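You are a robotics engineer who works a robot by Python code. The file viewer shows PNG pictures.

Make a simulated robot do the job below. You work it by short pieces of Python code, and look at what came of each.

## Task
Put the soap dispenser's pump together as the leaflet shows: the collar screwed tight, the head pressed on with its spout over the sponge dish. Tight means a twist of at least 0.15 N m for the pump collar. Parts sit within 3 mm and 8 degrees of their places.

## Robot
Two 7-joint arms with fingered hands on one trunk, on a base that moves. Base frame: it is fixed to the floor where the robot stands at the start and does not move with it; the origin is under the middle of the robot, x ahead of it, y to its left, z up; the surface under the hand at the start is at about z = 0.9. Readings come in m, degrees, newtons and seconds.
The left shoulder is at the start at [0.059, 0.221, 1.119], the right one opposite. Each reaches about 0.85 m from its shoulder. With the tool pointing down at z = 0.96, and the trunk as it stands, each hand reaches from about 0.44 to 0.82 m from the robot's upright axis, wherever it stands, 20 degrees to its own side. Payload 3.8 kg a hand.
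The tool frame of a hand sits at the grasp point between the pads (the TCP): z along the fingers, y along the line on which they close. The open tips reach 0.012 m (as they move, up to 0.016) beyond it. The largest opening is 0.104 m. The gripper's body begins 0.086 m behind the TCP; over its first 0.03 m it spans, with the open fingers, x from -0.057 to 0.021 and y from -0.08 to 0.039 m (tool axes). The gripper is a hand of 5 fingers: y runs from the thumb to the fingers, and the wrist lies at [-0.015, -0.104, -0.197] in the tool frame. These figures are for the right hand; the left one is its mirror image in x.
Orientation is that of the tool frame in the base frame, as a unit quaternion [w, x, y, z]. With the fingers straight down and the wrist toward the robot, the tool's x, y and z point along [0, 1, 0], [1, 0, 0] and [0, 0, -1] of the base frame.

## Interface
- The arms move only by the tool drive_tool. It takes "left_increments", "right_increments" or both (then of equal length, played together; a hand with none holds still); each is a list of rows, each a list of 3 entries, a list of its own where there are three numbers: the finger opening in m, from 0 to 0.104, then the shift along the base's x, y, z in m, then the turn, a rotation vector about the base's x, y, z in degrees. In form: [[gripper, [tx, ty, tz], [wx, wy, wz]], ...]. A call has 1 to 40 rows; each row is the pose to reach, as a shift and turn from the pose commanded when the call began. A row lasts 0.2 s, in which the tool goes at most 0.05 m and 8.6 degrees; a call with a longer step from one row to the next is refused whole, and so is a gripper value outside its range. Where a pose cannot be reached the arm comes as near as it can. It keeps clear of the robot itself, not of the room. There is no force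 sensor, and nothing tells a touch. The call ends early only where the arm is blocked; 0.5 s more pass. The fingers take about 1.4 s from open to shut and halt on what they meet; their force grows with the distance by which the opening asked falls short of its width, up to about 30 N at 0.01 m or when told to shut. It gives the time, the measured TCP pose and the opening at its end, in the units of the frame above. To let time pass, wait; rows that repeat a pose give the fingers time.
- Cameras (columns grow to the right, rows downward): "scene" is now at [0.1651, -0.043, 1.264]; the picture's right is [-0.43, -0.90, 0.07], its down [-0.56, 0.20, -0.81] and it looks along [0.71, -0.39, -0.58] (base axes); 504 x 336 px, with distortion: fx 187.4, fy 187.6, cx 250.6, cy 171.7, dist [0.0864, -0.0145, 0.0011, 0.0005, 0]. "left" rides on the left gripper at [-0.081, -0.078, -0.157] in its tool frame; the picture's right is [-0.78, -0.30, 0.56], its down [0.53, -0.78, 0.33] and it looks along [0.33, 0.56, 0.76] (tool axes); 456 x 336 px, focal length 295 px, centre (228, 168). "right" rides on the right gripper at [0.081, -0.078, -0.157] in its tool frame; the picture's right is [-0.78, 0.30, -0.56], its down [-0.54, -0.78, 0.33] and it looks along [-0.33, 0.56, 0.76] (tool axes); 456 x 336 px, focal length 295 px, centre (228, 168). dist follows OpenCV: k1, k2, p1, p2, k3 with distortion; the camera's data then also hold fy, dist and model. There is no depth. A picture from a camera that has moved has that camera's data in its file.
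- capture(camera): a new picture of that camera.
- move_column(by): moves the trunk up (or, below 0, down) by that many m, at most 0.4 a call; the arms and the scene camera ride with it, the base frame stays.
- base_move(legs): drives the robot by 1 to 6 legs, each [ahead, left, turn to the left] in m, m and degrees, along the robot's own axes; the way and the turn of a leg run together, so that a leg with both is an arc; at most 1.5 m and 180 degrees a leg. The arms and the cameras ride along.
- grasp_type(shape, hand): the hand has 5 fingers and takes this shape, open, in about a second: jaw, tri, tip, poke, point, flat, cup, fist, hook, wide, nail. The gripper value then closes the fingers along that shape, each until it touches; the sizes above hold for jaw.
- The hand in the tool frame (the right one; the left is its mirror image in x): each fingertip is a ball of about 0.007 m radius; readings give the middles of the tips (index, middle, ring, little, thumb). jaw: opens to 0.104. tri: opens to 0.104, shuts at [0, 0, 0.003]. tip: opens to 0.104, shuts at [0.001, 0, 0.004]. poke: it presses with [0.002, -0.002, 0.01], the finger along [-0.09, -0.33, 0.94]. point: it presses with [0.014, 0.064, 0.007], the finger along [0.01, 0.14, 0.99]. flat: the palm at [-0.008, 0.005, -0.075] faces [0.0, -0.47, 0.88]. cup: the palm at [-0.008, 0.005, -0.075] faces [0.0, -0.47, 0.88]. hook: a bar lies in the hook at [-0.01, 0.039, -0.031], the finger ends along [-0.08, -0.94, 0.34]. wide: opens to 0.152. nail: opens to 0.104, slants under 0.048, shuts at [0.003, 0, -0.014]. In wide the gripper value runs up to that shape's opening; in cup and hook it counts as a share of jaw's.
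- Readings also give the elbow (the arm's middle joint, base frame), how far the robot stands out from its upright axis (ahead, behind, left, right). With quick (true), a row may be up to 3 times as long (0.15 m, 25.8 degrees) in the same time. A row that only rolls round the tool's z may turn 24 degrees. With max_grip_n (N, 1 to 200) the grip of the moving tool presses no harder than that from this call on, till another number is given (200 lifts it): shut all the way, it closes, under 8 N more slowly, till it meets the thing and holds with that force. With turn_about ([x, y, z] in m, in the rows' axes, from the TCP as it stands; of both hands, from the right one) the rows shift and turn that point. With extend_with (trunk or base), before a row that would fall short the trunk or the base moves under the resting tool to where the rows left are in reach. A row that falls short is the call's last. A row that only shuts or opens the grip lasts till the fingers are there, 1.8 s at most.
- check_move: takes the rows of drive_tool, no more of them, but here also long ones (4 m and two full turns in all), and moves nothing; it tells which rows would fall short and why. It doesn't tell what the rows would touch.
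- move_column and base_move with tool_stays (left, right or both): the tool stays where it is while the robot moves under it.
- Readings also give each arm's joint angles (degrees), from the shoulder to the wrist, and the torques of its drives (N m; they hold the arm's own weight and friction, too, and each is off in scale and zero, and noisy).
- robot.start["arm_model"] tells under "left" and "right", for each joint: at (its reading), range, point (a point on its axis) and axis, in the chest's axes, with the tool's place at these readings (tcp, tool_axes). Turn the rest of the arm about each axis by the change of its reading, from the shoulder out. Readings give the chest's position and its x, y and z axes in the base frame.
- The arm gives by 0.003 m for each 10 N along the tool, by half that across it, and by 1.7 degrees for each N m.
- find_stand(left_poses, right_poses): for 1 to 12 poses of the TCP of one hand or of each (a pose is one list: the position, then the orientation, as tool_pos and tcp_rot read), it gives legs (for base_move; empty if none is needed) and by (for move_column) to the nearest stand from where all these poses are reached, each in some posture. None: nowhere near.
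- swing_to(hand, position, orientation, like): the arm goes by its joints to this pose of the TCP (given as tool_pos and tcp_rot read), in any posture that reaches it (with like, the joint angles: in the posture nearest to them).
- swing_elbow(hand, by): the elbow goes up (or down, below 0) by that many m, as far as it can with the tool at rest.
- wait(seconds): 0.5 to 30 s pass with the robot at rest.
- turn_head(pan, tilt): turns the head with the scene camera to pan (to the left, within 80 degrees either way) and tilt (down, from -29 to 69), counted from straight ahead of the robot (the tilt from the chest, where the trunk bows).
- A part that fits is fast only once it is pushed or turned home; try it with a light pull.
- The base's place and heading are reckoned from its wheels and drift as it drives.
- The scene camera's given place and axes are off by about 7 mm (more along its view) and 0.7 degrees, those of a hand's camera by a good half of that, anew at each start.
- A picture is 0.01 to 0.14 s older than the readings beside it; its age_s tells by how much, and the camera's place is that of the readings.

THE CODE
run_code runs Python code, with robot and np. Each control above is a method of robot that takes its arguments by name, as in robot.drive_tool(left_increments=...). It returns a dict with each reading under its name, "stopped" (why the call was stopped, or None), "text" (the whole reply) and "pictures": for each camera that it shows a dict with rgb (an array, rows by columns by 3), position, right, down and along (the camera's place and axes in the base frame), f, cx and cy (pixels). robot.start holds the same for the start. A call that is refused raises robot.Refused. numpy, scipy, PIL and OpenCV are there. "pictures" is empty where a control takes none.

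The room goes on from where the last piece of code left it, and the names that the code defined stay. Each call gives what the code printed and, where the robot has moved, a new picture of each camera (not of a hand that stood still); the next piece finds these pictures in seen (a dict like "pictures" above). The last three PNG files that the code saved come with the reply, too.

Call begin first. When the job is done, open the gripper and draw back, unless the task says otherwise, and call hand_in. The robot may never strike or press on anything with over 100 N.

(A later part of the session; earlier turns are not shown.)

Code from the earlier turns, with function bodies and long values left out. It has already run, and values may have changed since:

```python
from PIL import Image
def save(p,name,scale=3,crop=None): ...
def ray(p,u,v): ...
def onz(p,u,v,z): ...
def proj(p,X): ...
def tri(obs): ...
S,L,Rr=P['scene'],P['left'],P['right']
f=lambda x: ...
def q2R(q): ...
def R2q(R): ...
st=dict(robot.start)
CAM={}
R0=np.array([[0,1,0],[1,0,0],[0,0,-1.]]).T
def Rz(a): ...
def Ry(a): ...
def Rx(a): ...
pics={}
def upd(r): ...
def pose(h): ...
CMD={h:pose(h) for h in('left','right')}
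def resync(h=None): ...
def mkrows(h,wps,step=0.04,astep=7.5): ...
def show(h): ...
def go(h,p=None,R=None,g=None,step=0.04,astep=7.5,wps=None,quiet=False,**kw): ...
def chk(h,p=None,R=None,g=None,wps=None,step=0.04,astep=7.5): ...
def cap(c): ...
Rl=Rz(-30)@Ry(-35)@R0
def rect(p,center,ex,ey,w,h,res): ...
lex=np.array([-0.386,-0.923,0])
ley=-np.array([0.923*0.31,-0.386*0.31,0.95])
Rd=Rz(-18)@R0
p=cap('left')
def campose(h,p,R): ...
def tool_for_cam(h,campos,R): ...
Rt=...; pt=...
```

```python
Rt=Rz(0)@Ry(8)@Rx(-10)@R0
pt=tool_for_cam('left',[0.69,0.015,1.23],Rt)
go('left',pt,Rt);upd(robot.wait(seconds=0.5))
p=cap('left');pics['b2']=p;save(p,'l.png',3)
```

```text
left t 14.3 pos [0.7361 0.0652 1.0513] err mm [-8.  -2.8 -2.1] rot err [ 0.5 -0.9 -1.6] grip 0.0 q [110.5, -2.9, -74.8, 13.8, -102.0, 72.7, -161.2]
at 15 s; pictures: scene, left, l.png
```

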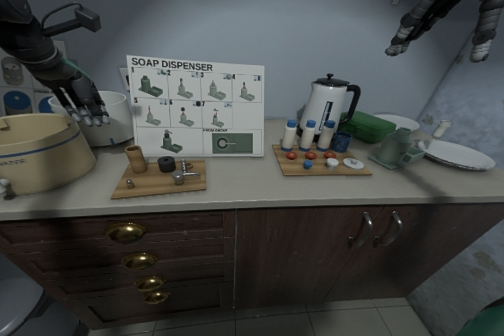

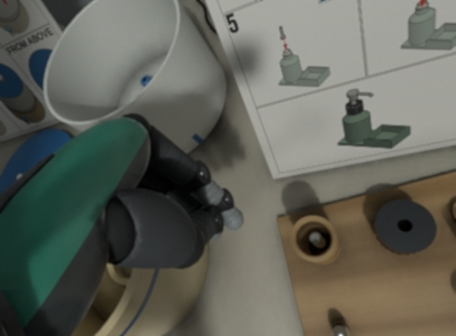

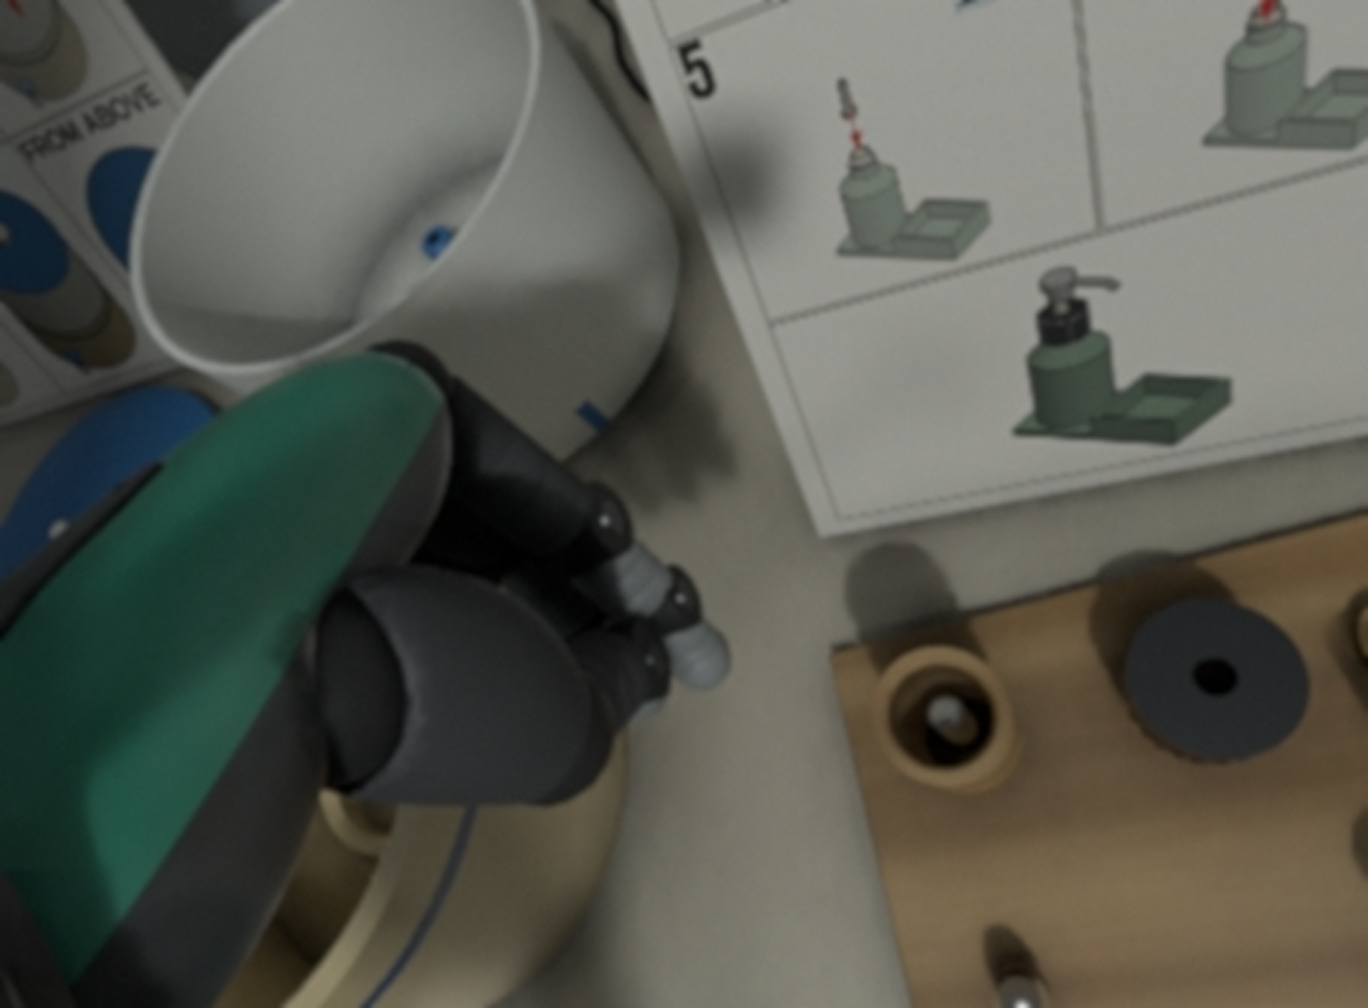

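```python
Rt=Rz(0)@Ry(0)@R0
go('left',[0.66,-0.02,1.04],Rz(-10)@R0);upd(robot.wait(seconds=0.5))
p=cap('left');pics['b3']=p;save(p,'a.png',3)
go('left',[0.66,0.0,1.02],Rz(-25)@Ry(-30)@R0);upd(robot.wait(seconds=0.5))
p=cap('left');pics['b4']=p;save(p,'b.png',3)
r=upd(robot.turn_head(pan=-55,tilt=22))
p=cap('scene');pics['s2']=p;save(p,'s.png',3)
```

```text
left t 16.8 pos [ 0.6566 -0.0228  1.0411] err mm [-3.4 -2.8  1.1] rot err [ 0.6 -0.5 -1.4] grip 0.0 q [108.4, 12.8, -83.5, 66.6, -111.5, 74.1, -135.8]
left t 18.9 pos [ 0.6537 -0.0035  1.0219] err mm [-6.3 -3.5  1.9] rot err [ 1.3 -1.3 -0.8] grip 0.0 q [98.2, 35.9, -86.0, 98.7, -143.8, 44.9, -122.0]
at 21 s; pictures: scene, left, a.png, b.png, s.png
```

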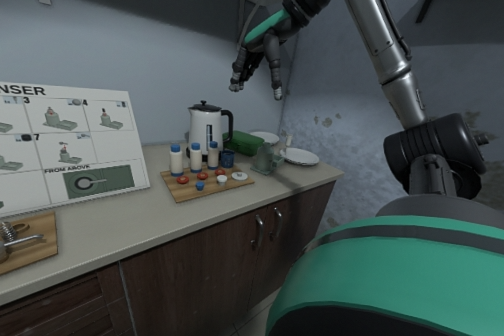

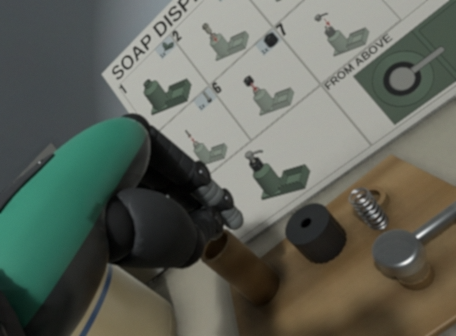

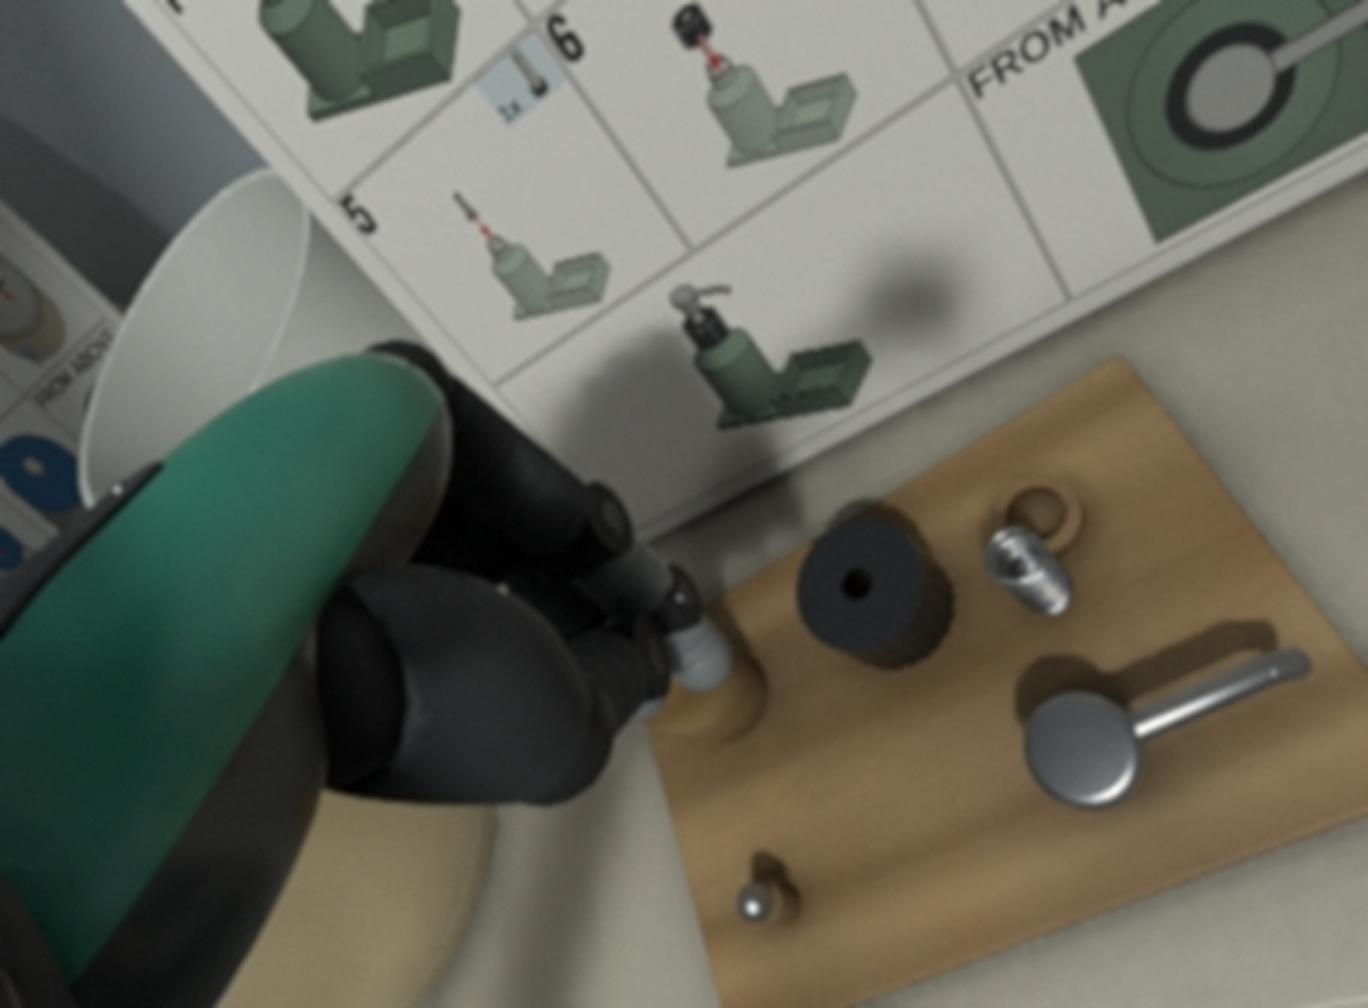

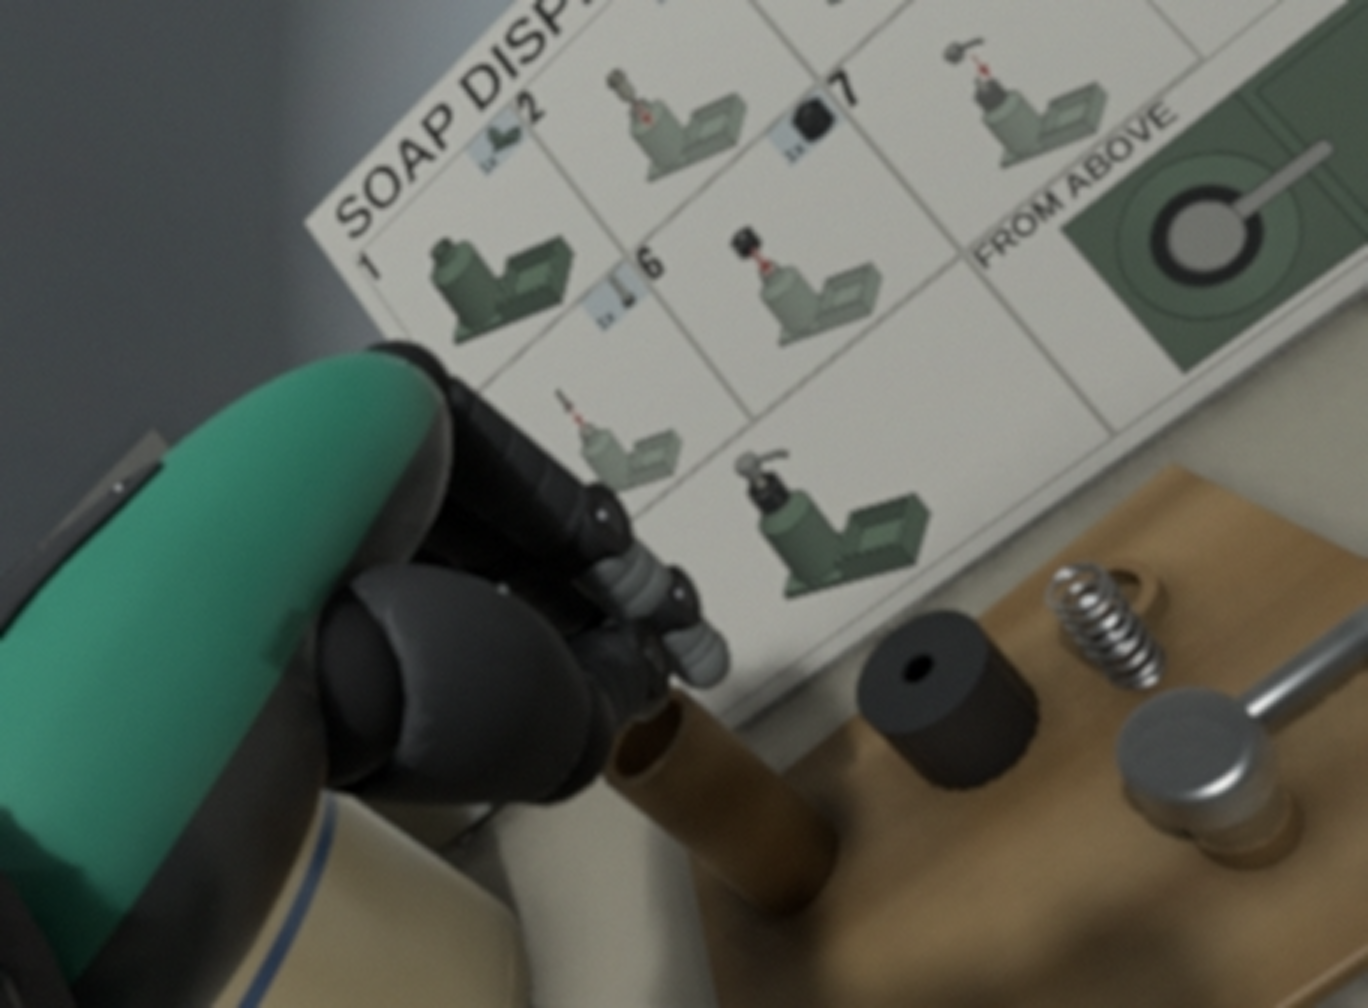

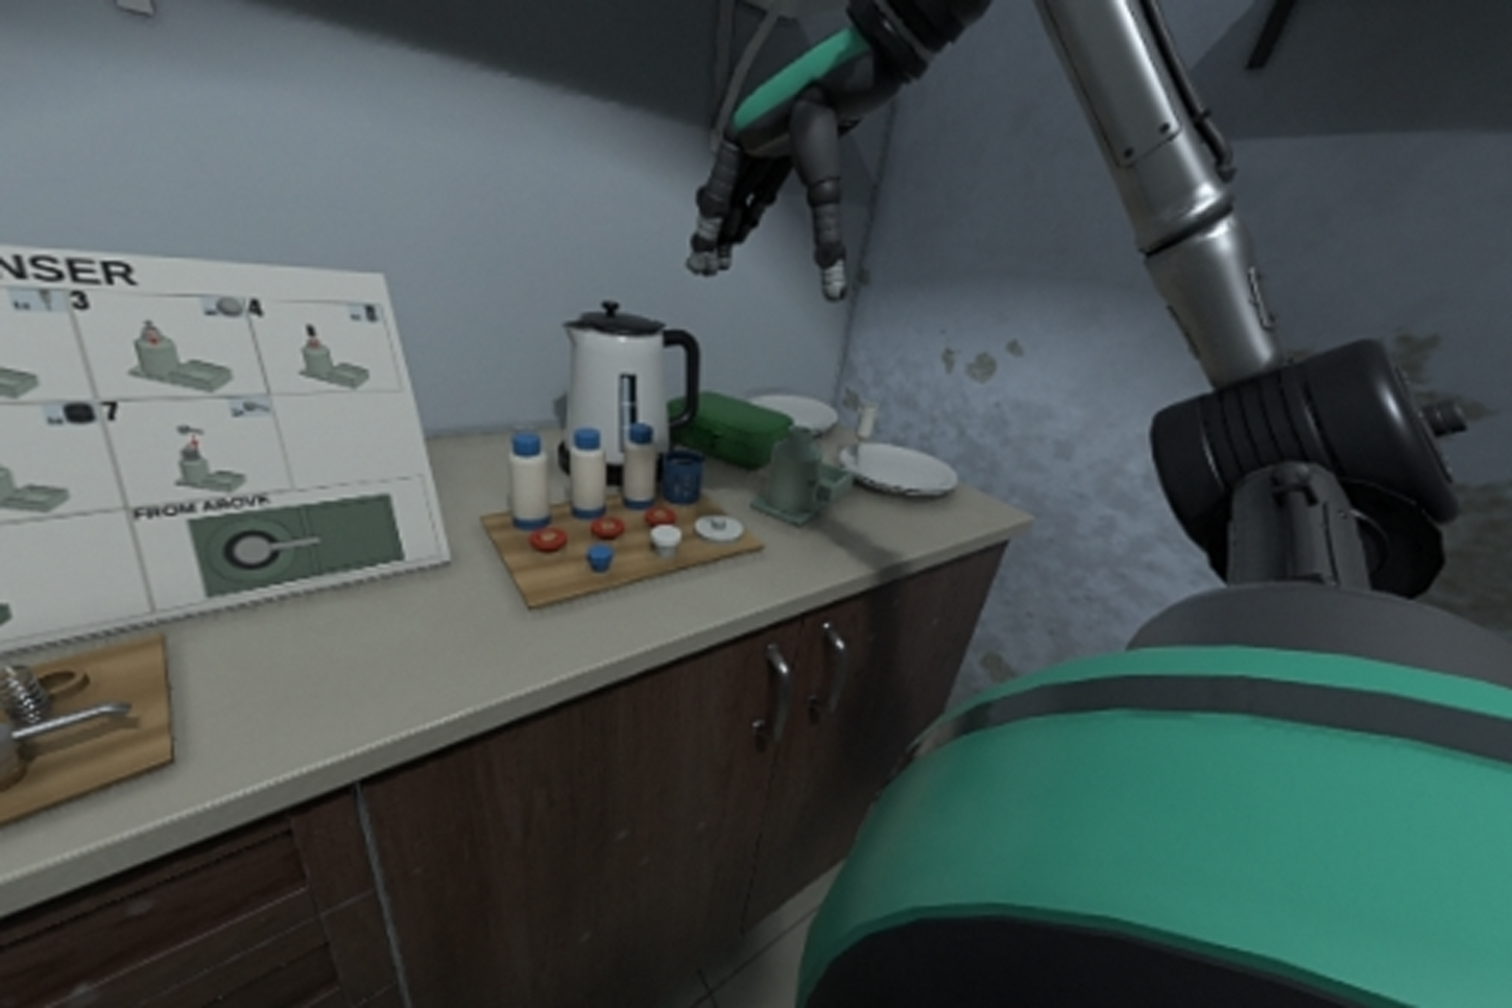

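```python
resync()
go('left',[0.55,0.05,1.15],R0)
Rq=Rz(-35)@Ry(-10)@R0
print(chk('right',[0.40,-0.78,1.15],Rq,0.0))
```

```text
left t 22.8 pos [0.5489 0.0536 1.1495] err mm [-1.1  3.6 -0.5] rot err [ 0.  -0.3  0.2] grip 0.0 q [119.1, 29.9, -77.2, 93.2, -105.1, 94.5, -118.8]
every row is in reach
at 23 s; pictures: scene, left
```

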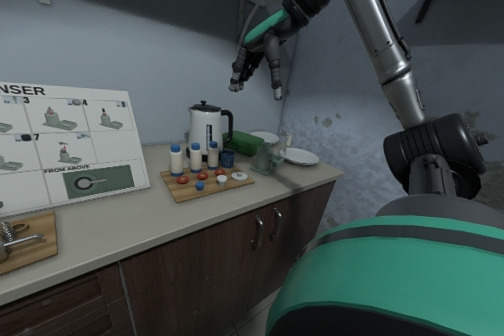

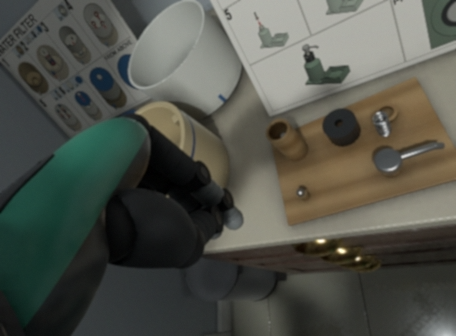

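```python
r=go('right',[0.40,-0.78,1.15],Rq,0.0);upd(robot.wait(seconds=0.5));show('right');show('left')
print(st['chest position'],st['robot x, y, heading'])
p=cap('right');pics['d1']=p;save(p,'r.png',3)
```

```text
right t 25.0 pos [ 0.4004 -0.7812  1.1524] err mm [ 0.4 -1.2  2.4] rot err [-0.   0.1 -0. ] grip 0.0428 q [24.1, 96.4, 17.9, 54.5, 78.4, -73.1, -3.9]
right t 25.5 pos [ 0.4007 -0.7812  1.1533] err mm [ 0.7 -1.2  3.3] rot err [-0.1  0.1 -0. ] grip 0.0274 q [23.6, 96.8, 17.9, 54.4, 78.8, -72.8, -3.9]
left t 25.5 pos [0.5477 0.0532 1.1476] err mm [-2.3  3.2 -2.4] rot err [ 0.  -0.3  0.2] grip 0.0 q [119.0, 29.8, -77.2, 93.2, -105.2, 94.3, -118.8]
[0.0188, -0.0005, 1.1305] [0.0012, -0.0002, -0.0]
at 25 s; pictures: scene, right, r.png
```

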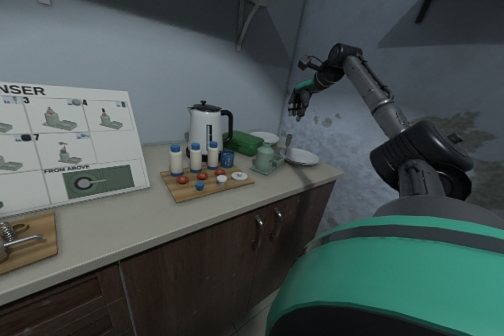

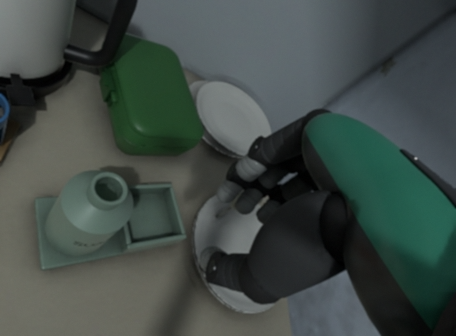

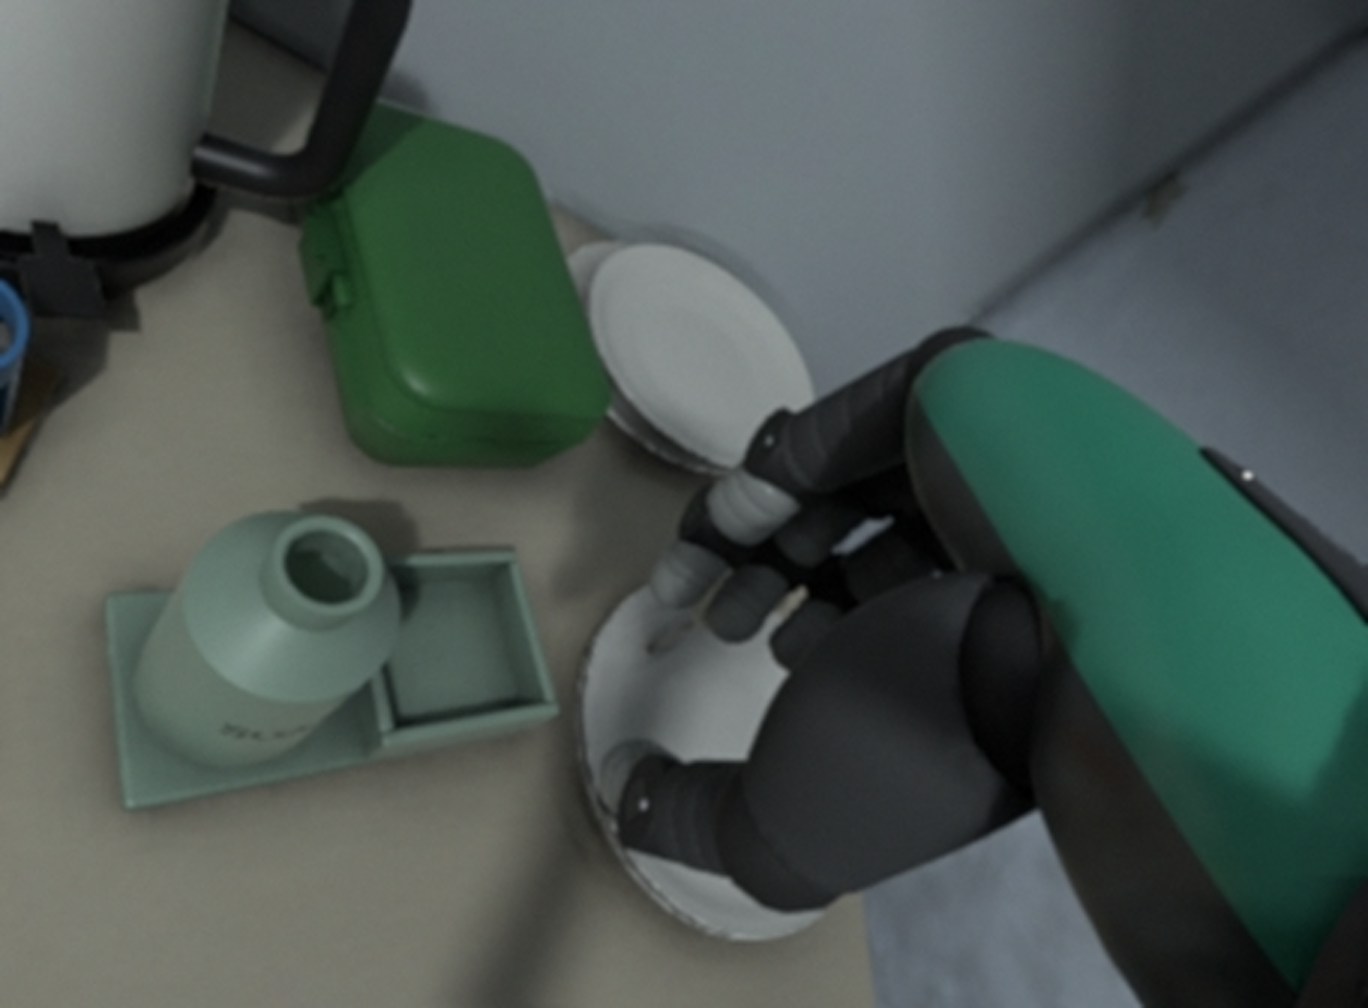

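```python
Rq2=Rz(-70)@Ry(-25)@R0
print(chk('right',[0.30,-0.93,1.10],Rq2,0.0))
r=go('right',[0.30,-0.93,1.10],Rq2,0.0);upd(robot.wait(seconds=0.5));show('right')
p=cap('right');pics['d2']=p;save(p,'r.png',3)
```

```text
every row is in reach
right t 28.0 pos [ 0.3018 -0.9305  1.0984] err mm [ 1.8 -0.5 -1.6] rot err [ 0.1  0.1 -0.2] grip 0.0 q [29.2, 74.3, 44.0, 52.7, 19.9, -61.4, 9.2]
right t 28.5 pos [ 0.3016 -0.9307  1.0984] err mm [ 1.6 -0.7 -1.6] rot err [ 0.1  0.1 -0.2] grip 0.0 q [29.2, 74.3, 44.0, 52.7, 19.9, -61.4, 9.2]
at 28 s; pictures: scene, right, r.png
```

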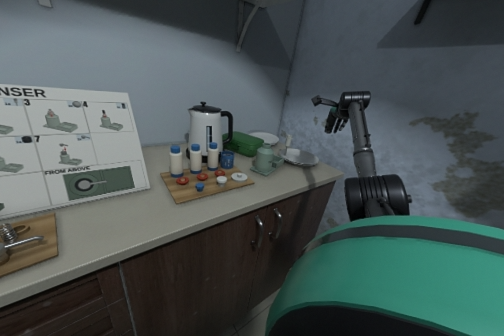

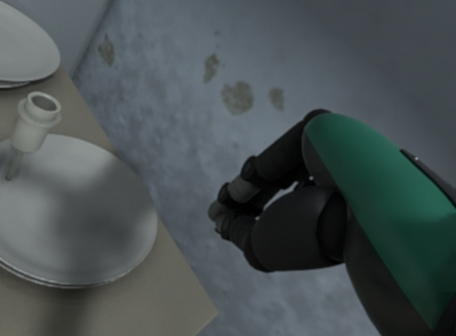

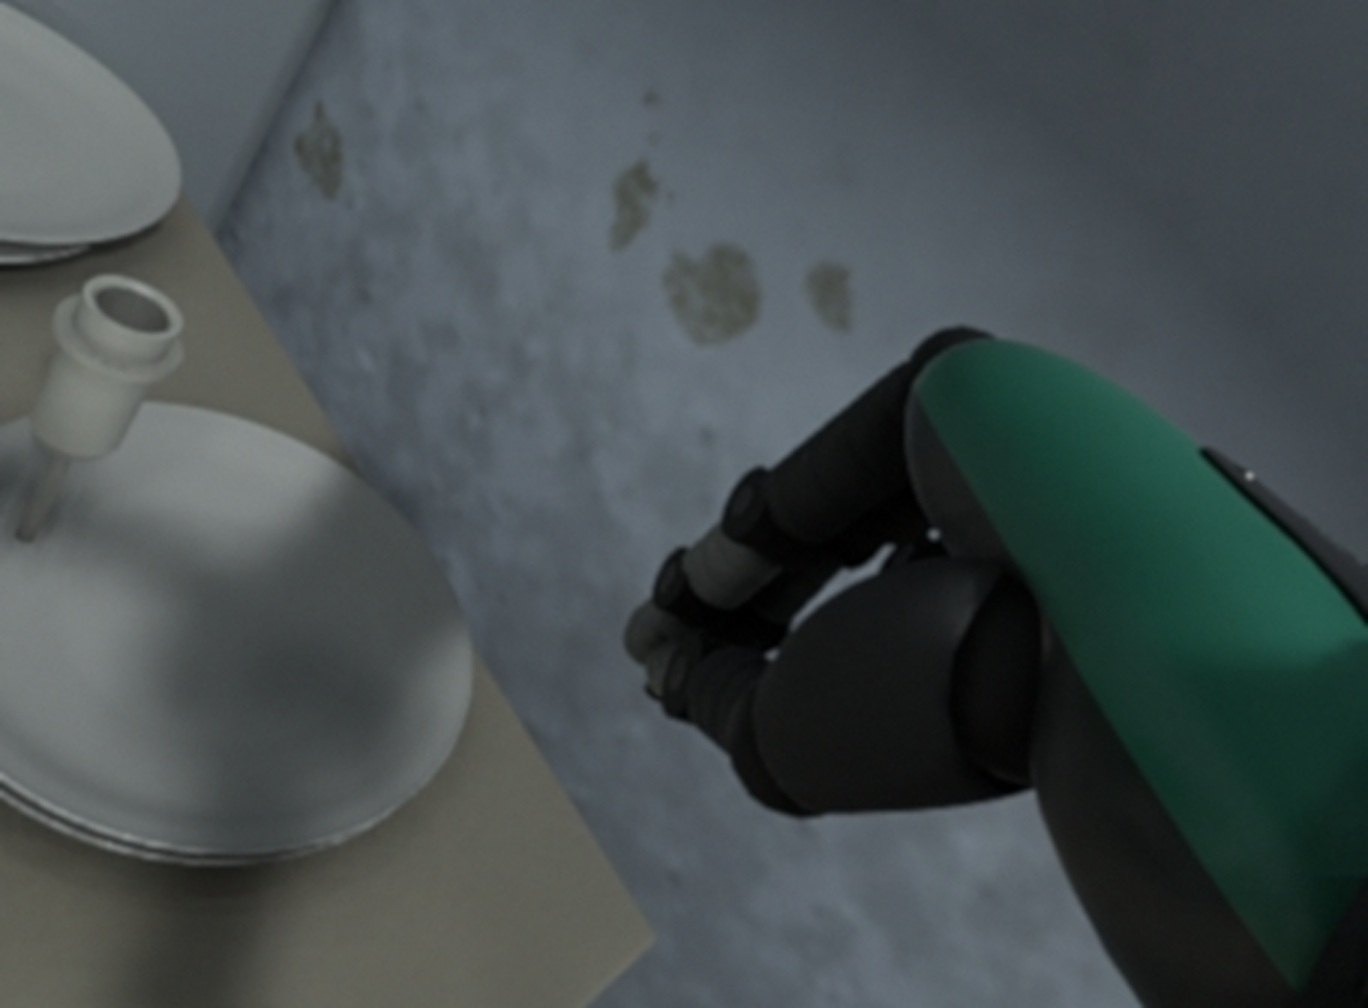

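```python
b1,b2,b3,b4,d1,d2=[pics[k] for k in('b1','b2','b3','b4','d1','d2')]
def T(*a,s=3):
    return tri([(p,(u+0.5)/s-0.5,(v+0.5)/s-0.5) for p,u,v in a])
print('stem top',T((b1,786,571),(b2,945,712),(L,708,494)))
print('tube top',T((b1,765,556),(b2,942,713),(L,693,487)))
print('collar top',T((b1,991,473),(b2,1215,676),(b3,856,582),(b4,919,666),(L,847,467)))
print('ball',T((b1,927,795),(b3,756,902),(L,756,643)))
print('head',T((b1,1258,580),(b3,1081,746),(b4,1188,743),(L,948,571)))
print('spring top',T((b1,1155,412),(b3,1013,555),(b4,1078,592),(L,937,461)))
print('ring',T((b1,1155,392),(b3,1036,514),(L,968,441)))
print('board BR',T((b1,1211,244),(b3,1120,355),(b4,1176,464),(L,1041,352)))
print('board FL',T((b1,915,952),(L,728,724)))
print('body top',T((d2,132,308),(S,1338,367),(Rr,1200,985)) , T((d2,132,308),(S,1338,367)))
print('body foot',T((d2,27,537),(d1,655,648)))
print('bottle top',T((d1,328,565),(S,1214,387)))
save(b2,'a.png',12,(280,200,350,280));save(b1,'b.png',12,(230,155,310,230))
```

```text
stem top (array([0.717 , 0.0254, 0.9647]), [0.001, 0.0004, 0.0007])
tube top (array([0.7145, 0.0248, 0.9823]), [0.0017, 0.0007, 0.0012])
collar top (array([ 0.6972, -0.0446,  0.9419]), [0.0005, 0.0013, 0.0002, 0.0016, 0.0009])
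ball (array([0.6436, 0.047 , 0.9281]), [0.0009, 0.0003, 0.0008])
head (array([ 0.6174, -0.0645,  0.9419]), [0.0009, 0.0004, 0.0014, 0.0012])
spring top (array([ 0.6689, -0.0867,  0.9447]), [0.0019, 0.0006, 0.0012, 0.001])
ring (array([ 0.6869, -0.1012,  0.9146]), [0.001, 0.001, 0.001])
board BR (array([ 0.7109, -0.1565,  0.9107]), [0.0009, 0.0008, 0.001, 0.0011])
board FL (array([0.6176, 0.0874, 0.9113]), [0.0004, 0.0004])
body top (array([ 0.4726, -0.9677,  1.048 ]), [0.0104, 0.0037, 0.0135]) (array([ 0.4678, -0.9576,  1.0453]), [0.003, 0.003])
body foot (array([ 0.4725, -0.9695,  0.9301]), [0.0, 0.0])
bottle top (array([ 0.4769, -0.7537,  1.0446]), [0.0031, 0.0031])
at 28 s; pictures: a.png, b.png
```

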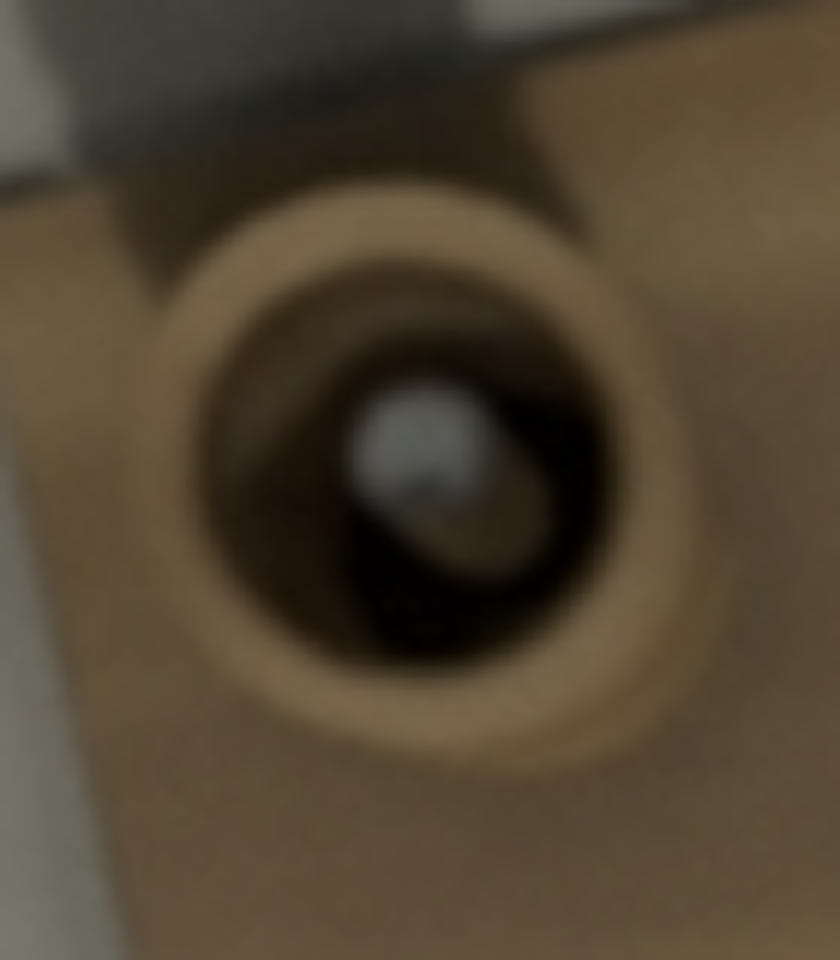

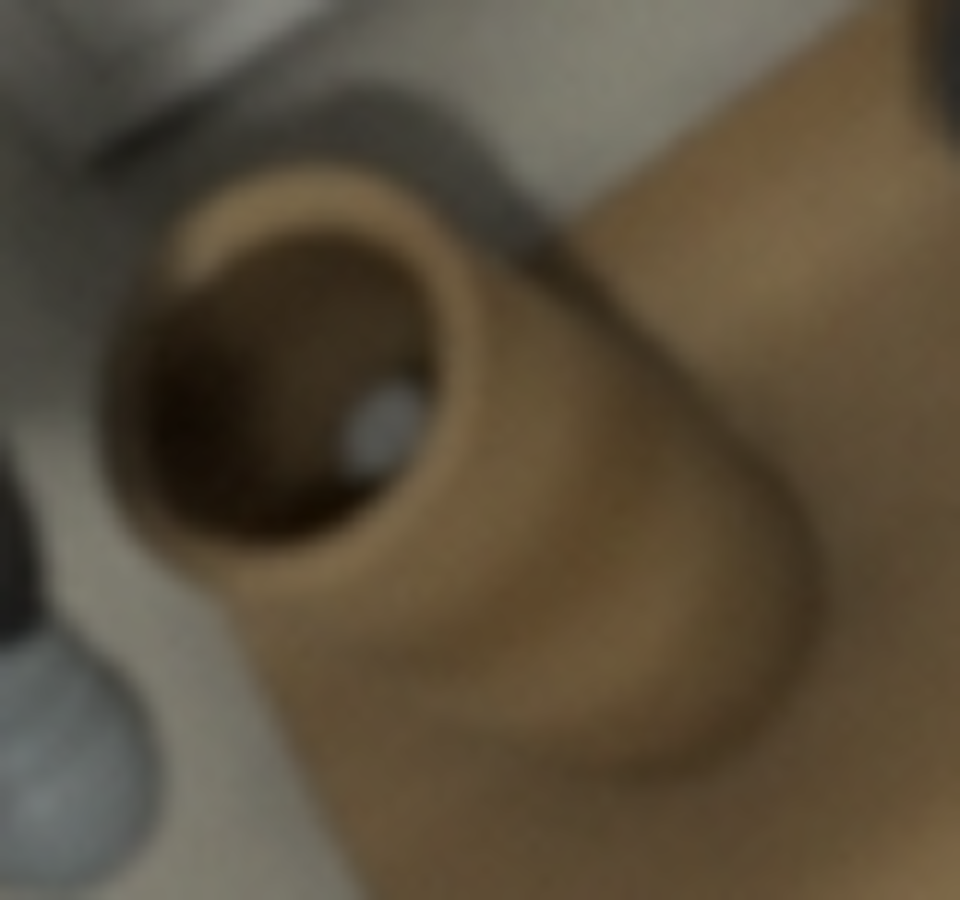

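```python
go('right',wps=[([0.30,-0.80,1.18],Rq,0),([0.42,-0.45,1.18],R0,0)])
ims=[]
for pan,tilt in((-30,-15),(-75,45),(20,55),(-20,25)):
    upd(robot.turn_head(pan=pan,tilt=tilt));p=cap('scene');pics['h%d_%d'%(pan,tilt)]=p;ims.append(p['rgb'])
save(np.vstack([np.hstack(ims[:2]),np.hstack(ims[2:])]),'s.png',1.5)
```

```text
right t 34.2 pos [ 0.4199 -0.4508  1.177 ] err mm [-0.1 -0.8 -3. ] rot err [ 0.   0.2 -0.2] grip 0.0 q [34.6, 91.8, 18.0, 102.9, 92.9, -95.6, 13.6]
at 41 s; pictures: scene, right, s.png
```

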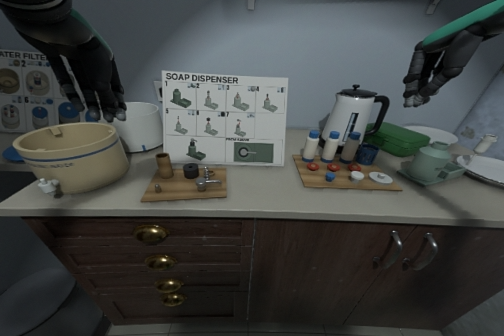

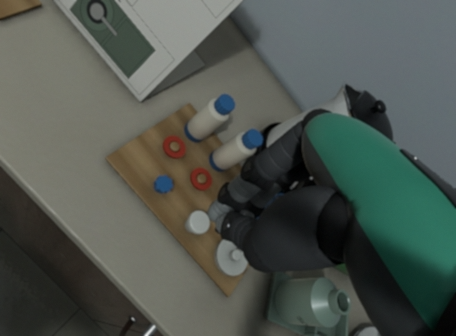

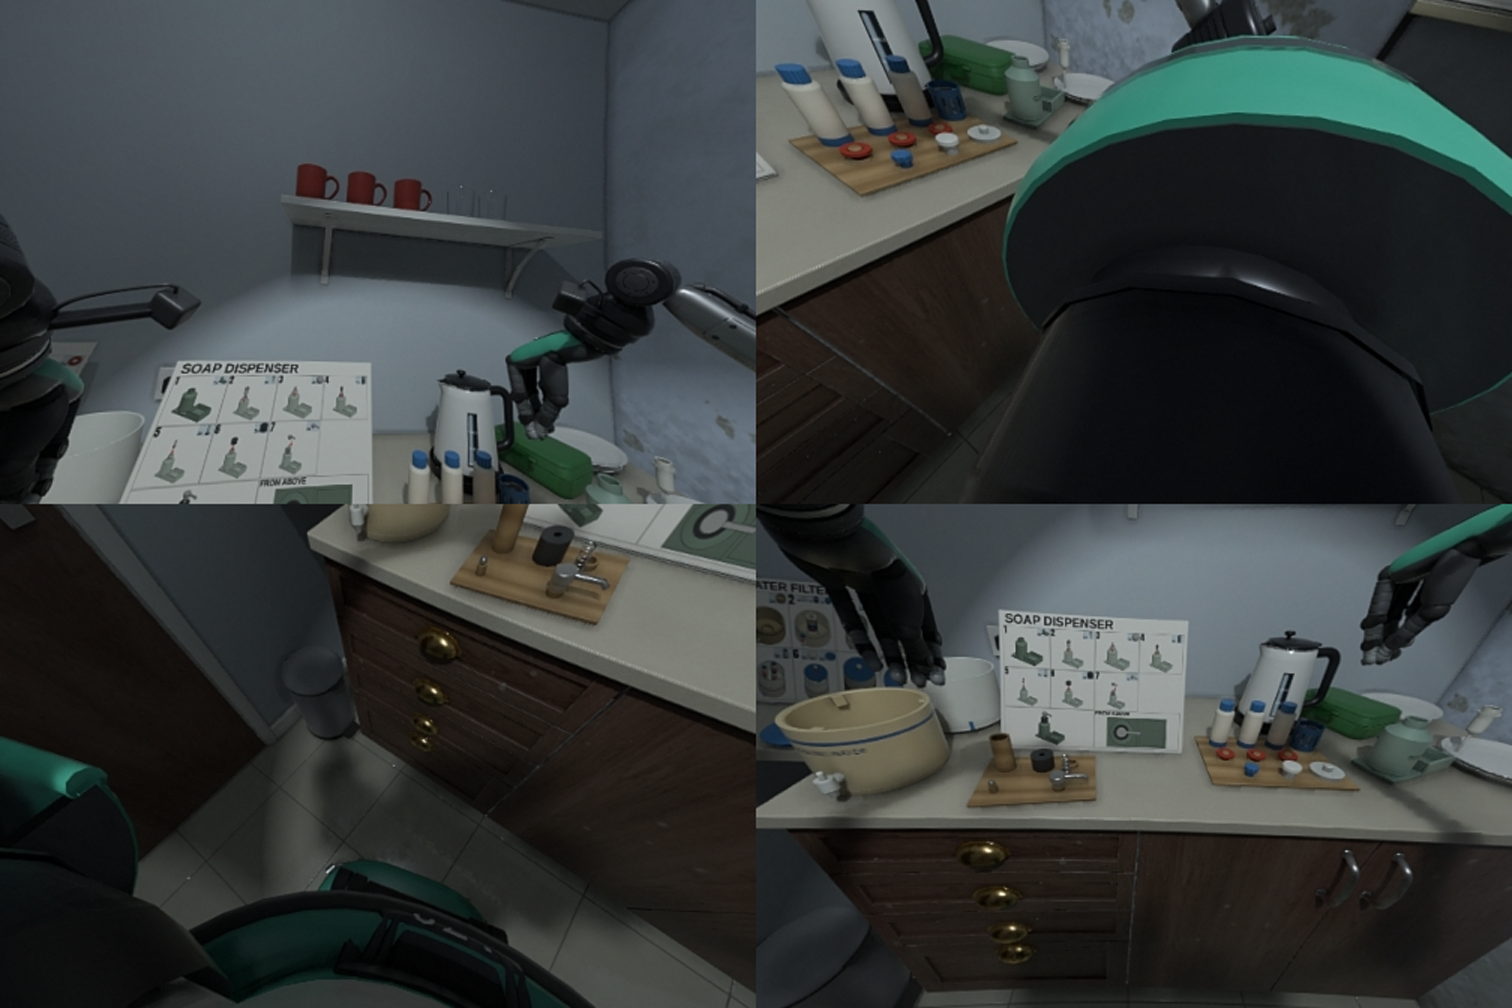

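```python
print('wall floor',onz(S,f(1222),f(888),0),onz(S,f(1298),f(1003),0))
print('counter corner',onz(d2,f(655),f(937),0.9),onz(d2,f(185),f(200),0.9), onz(pics['s2'],f(1032),f(520),0.9))
h=pics['h-30_-15'];h2=pics['h-20_25']
print('edge',onz(h2,30,205,0.9),onz(h2,250,209,0.9),onz(h2,500,213,0.9))
HD=-18.4
U=Rz(HD)@np.array([1,0,0.]);V=Rz(HD)@np.array([0,1,0.]);Z=np.array([0,0,1.])
def uv(p): return np.array([np.dot(p,U),np.dot(p,V),p[2]])
def W(u,v,z): return U*u+V*v+Z*z
for q in (onz(S,f(1222),f(888),0),onz(S,f(1298),f(1003),0),onz(d2,f(655),f(937),0.9),onz(h2,30,205,0.9),onz(h2,500,213,0.9)): print(uv(q))
```

```text
wall floor [ 0.2154 -1.2371  0.    ] [ 0.0541 -1.169   0.    ]
counter corner [ 0.1951 -1.0547  0.9   ] [ 0.6495 -1.2138  0.9   ] [ 0.1955 -1.0805  0.9   ]
edge [0.6879 0.3298 0.9   ] [ 0.5111 -0.179   0.9   ] [ 0.3119 -0.8459  0.9   ]
[ 0.5949 -1.1059  0.    ]
[ 0.4203 -1.0921  0.    ]
[ 0.518  -0.9392  0.9   ]
[0.5486 0.53   0.9   ]
[ 0.5629 -0.7042  0.9   ]
at 41 s; pictures: none, as the robot has not moved
```

```python
def base(legs,**kw):
    r=upd(robot.base_move(legs=legs,**kw));resync();print('base',st['robot x, y, heading'],st['stands out']);return r
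base([[0,0,-18.4],[0.07,0.10,0]])
upd(robot.turn_head(pan=0,tilt=30))
show('left');show('right')
p=cap('scene');save(p,'s.png',3)
```

```text
base [0.098, 0.067, -18.3] [0.593, 0.377, 0.412, 0.572]
left t 47.1 pos [ 0.6368 -0.0526  1.1473] err mm [ 0.5  0.5 -0.3] rot err [0. 0. 0.] grip 0.0 q [119.0, 29.9, -77.5, 93.2, -105.0, 94.0, -118.7]
right t 47.1 pos [ 0.3538 -0.4893  1.1769] err mm [ 0.9 -1.  -0.7] rot err [0.1 0.1 0. ] grip 0.0 q [34.4, 92.2, 17.8, 102.8, 93.2, -95.2, 13.6]
at 47 s; pictures: scene, right, left, s.png
```

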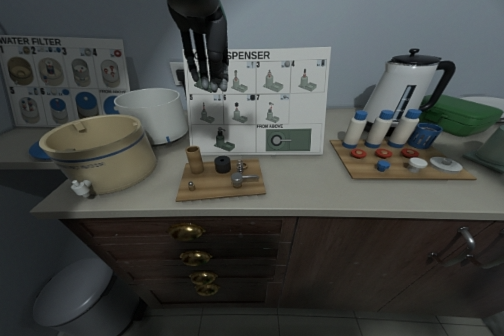

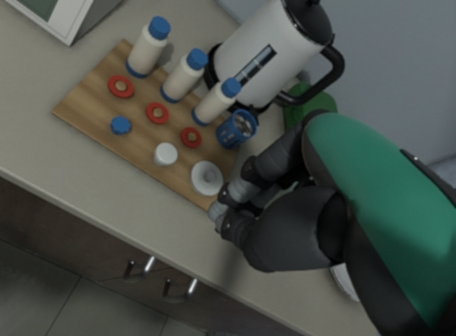

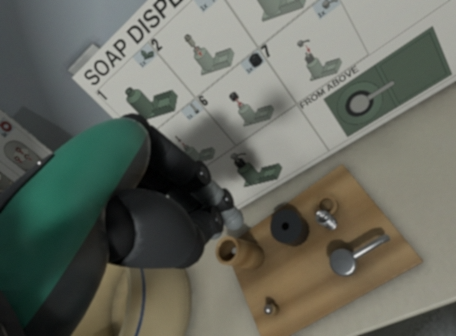

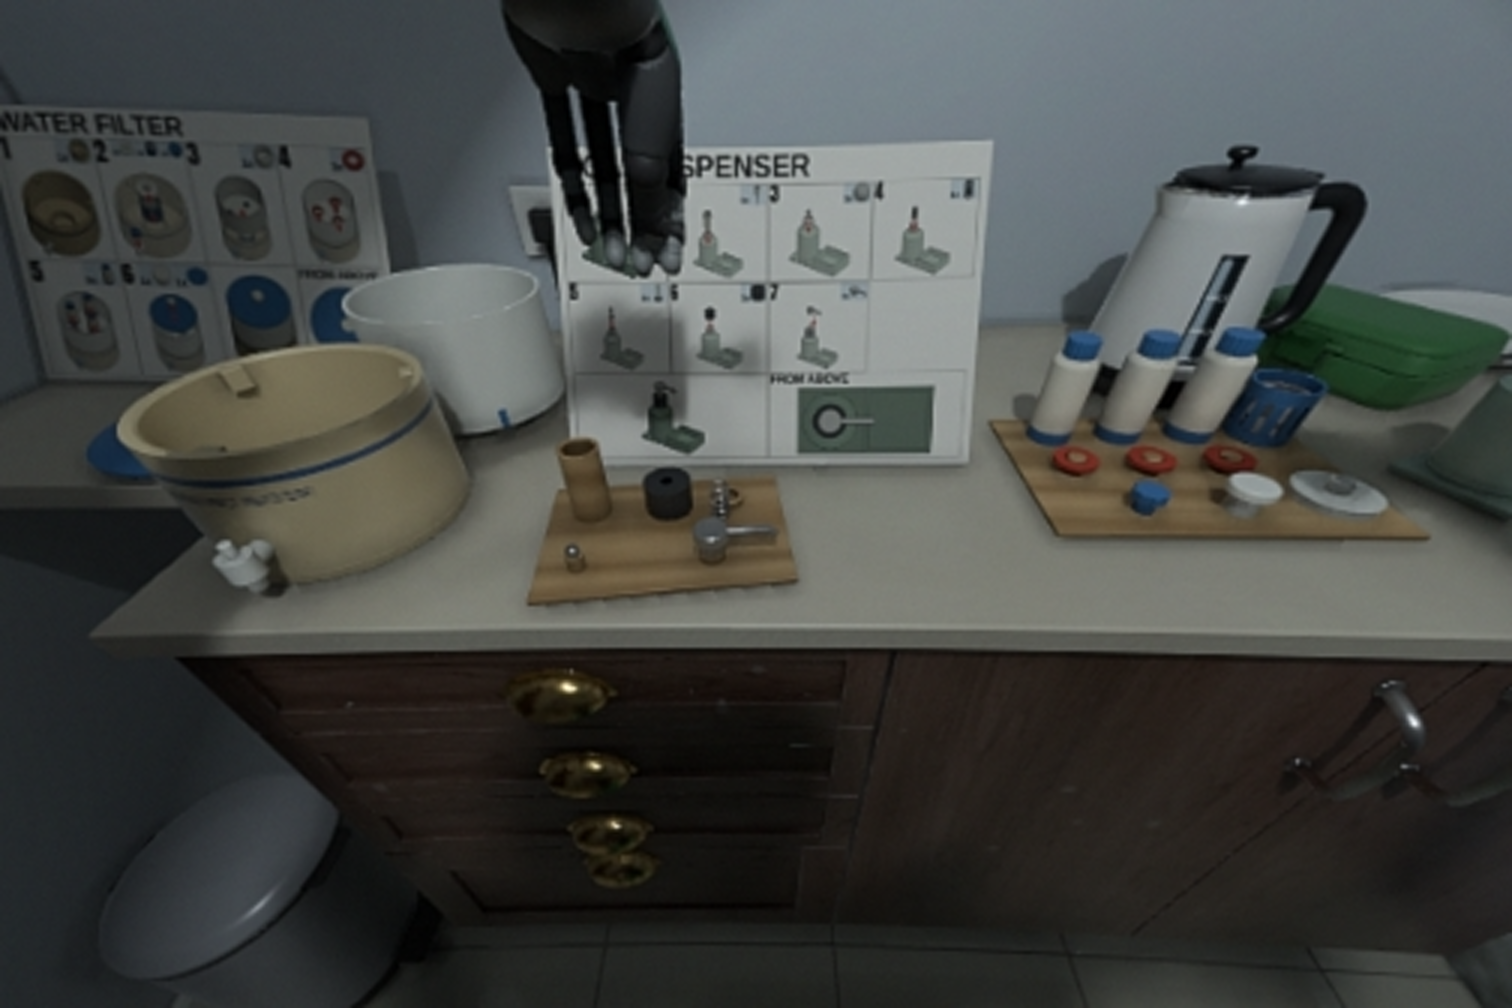

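```python
RB=Rz(HD)
def ori(yaw=0,pitch=0,roll=0): return RB@Rz(yaw)@Ry(-pitch)@Rx(roll)@R0
def snap(h,name=None):
    r=robot.capture(camera=h);p=dict(r['pictures'][h])
    for k in r:
        if k!='pictures': st[k]=r[k]
    if h!='scene': p['tp'],p['tR']=pose(h);p['cp'],p['cR']=CMD[h]
    p['cam']=h;p['base']=list(st['robot x, y, heading'])
    if name: pics[name]=p
    return p
r=robot.capture(camera='left');print([k for k in r])
calL=[(0.60,0.24,1.09,0,0,0),(0.62,0.24,1.09,-25,15,0),(0.62,0.22,1.08,-40,35,0),(0.62,0.22,1.09,10,30,0),(0.60,0.26,1.10,25,5,0),(0.62,0.20,1.10,0,15,20),(0.60,0.24,1.10,-15,10,-20),(0.60,0.20,1.12,-20,45,15)]
for c in calL: print(c,chk('left',W(*c[:3]),ori(*c[3:])))
```

```text
['stopped', 'text', 'taken', 'pictures']
(0.6, 0.24, 1.09, 0, 0, 0) every row is in reach
(0.62, 0.24, 1.09, -25, 15, 0) every row is in reach
(0.62, 0.22, 1.08, -40, 35, 0) every row is in reach
(0.62, 0.22, 1.09, 10, 30, 0) every row is in reach
(0.6, 0.26, 1.1, 25, 5, 0) every row is in reach
(0.62, 0.2, 1.1, 0, 15, 20) every row is in reach
(0.6, 0.24, 1.1, -15, 10, -20) every row is in reach
(0.6, 0.2, 1.12, -20, 45, 15) every row is in reach
at 49 s; pictures: scene
```

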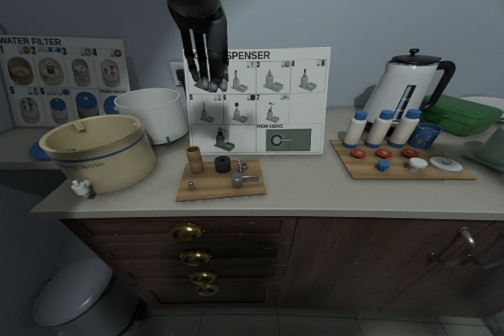

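```python
def settle(t=0.5): return upd(robot.wait(seconds=t))
for i,c in enumerate(calL):
    go('left',W(*c[:3]),ori(*c[3:]),quiet=True);settle(0.7);show('left')
    p=snap('left','cl%d'%i)
    print('   cam in tool',p['tR'].T@(p['position']-p['tp']),(p['tR'].T@p['along']).round(4), st['chest position'])
ims=[pics['cl%d'%i]['rgb'] for i in range(8)]
save(np.vstack([np.hstack(ims[:3]),np.hstack(ims[3:6]),np.hstack(ims[6:]+[ims[0]*0])]),'s.png',1)
```

```text
left t 53.5 pos [0.6419 0.0414 1.0931] err mm [-3.2  3.1  3.1] rot err [ 0.1 -0.1  0.2] grip 0.0 q [113.0, 49.6, -77.5, 110.3, -106.1, 90.0, -120.9]
   cam in tool [-0.0813 -0.0777 -0.1557] [0.3346 0.5546 0.762 ] [0.1156, 0.0653, 1.1319]
left t 56.1 pos [0.6632 0.0321 1.0904] err mm [-0.9  0.1  0.4] rot err [-0.1  0.1  0.1] grip 0.0 q [104.7, 61.3, -73.6, 115.8, -106.0, 63.1, -145.7]
   cam in tool [-0.0839 -0.0795 -0.1573] [0.3365 0.5556 0.7603] [0.1156, 0.0653, 1.1319]
left t 58.6 pos [0.6573 0.0128 1.0801] err mm [-0.4 -0.3  0.1] rot err [ 0.3  0.  -0.2] grip 0.0 q [93.2, 71.7, -73.0, 121.7, -104.7, 30.3, -160.6]
   cam in tool [-0.0827 -0.0799 -0.158 ] [0.3358 0.555  0.7611] [0.1156, 0.0654, 1.1319]
left t 61.8 pos [0.6583 0.0133 1.0905] err mm [0.6 0.2 0.5] rot err [ 0.1 -0.1 -0.3] grip 0.0 q [100.9, 47.0, -75.8, 126.2, -147.7, 94.6, -100.9]
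   cam in tool [-0.0831 -0.0784 -0.1577] [0.3337 0.5558 0.7615] [0.1158, 0.0658, 1.131]
left t 63.9 pos [0.6508 0.057  1.0984] err mm [-0.6 -0.3 -1.6] rot err [-0.1  0.3 -0. ] grip 0.0 q [109.8, 43.9, -72.7, 110.7, -118.2, 108.2, -99.3]
   cam in tool [-0.0823 -0.0795 -0.1572] [0.3346 0.5571 0.7601] [0.1172, 0.0648, 1.1266]
left t 66.9 pos [ 0.6504 -0.0053  1.1005] err mm [-1.   0.6  0.5] rot err [-0.1  0.  -0.3] grip 0.0 q [116.3, 33.9, -84.2, 110.3, -127.9, 101.4, -116.7]
   cam in tool [-0.0824 -0.0777 -0.1592] [0.3353 0.554  0.7621] [0.1181, 0.065, 1.1277]
left t 69.6 pos [0.6434 0.0396 1.1002] err mm [-1.7  1.3  0.2] rot err [ 0.3 -0.1 -0.1] grip 0.0 q [99.7, 64.8, -66.0, 114.3, -93.3, 63.1, -137.9]
   cam in tool [-0.0841 -0.0782 -0.1564] [0.3362 0.5537 0.7618] [0.1181, 0.065, 1.1276]
left t 72.1 pos [0.6325 0.0013 1.1207] err mm [0.  0.9 0.7] rot err [0.1 0.  0.1] grip 0.0 q [102.4, 58.4, -77.4, 138.3, -158.6, 74.5, -111.8]
   cam in tool [-0.082  -0.0786 -0.1579] [0.3359 0.5567 0.7598] [0.1185, 0.0638, 1.1217]
at 72 s; pictures: scene, left, s.png
```

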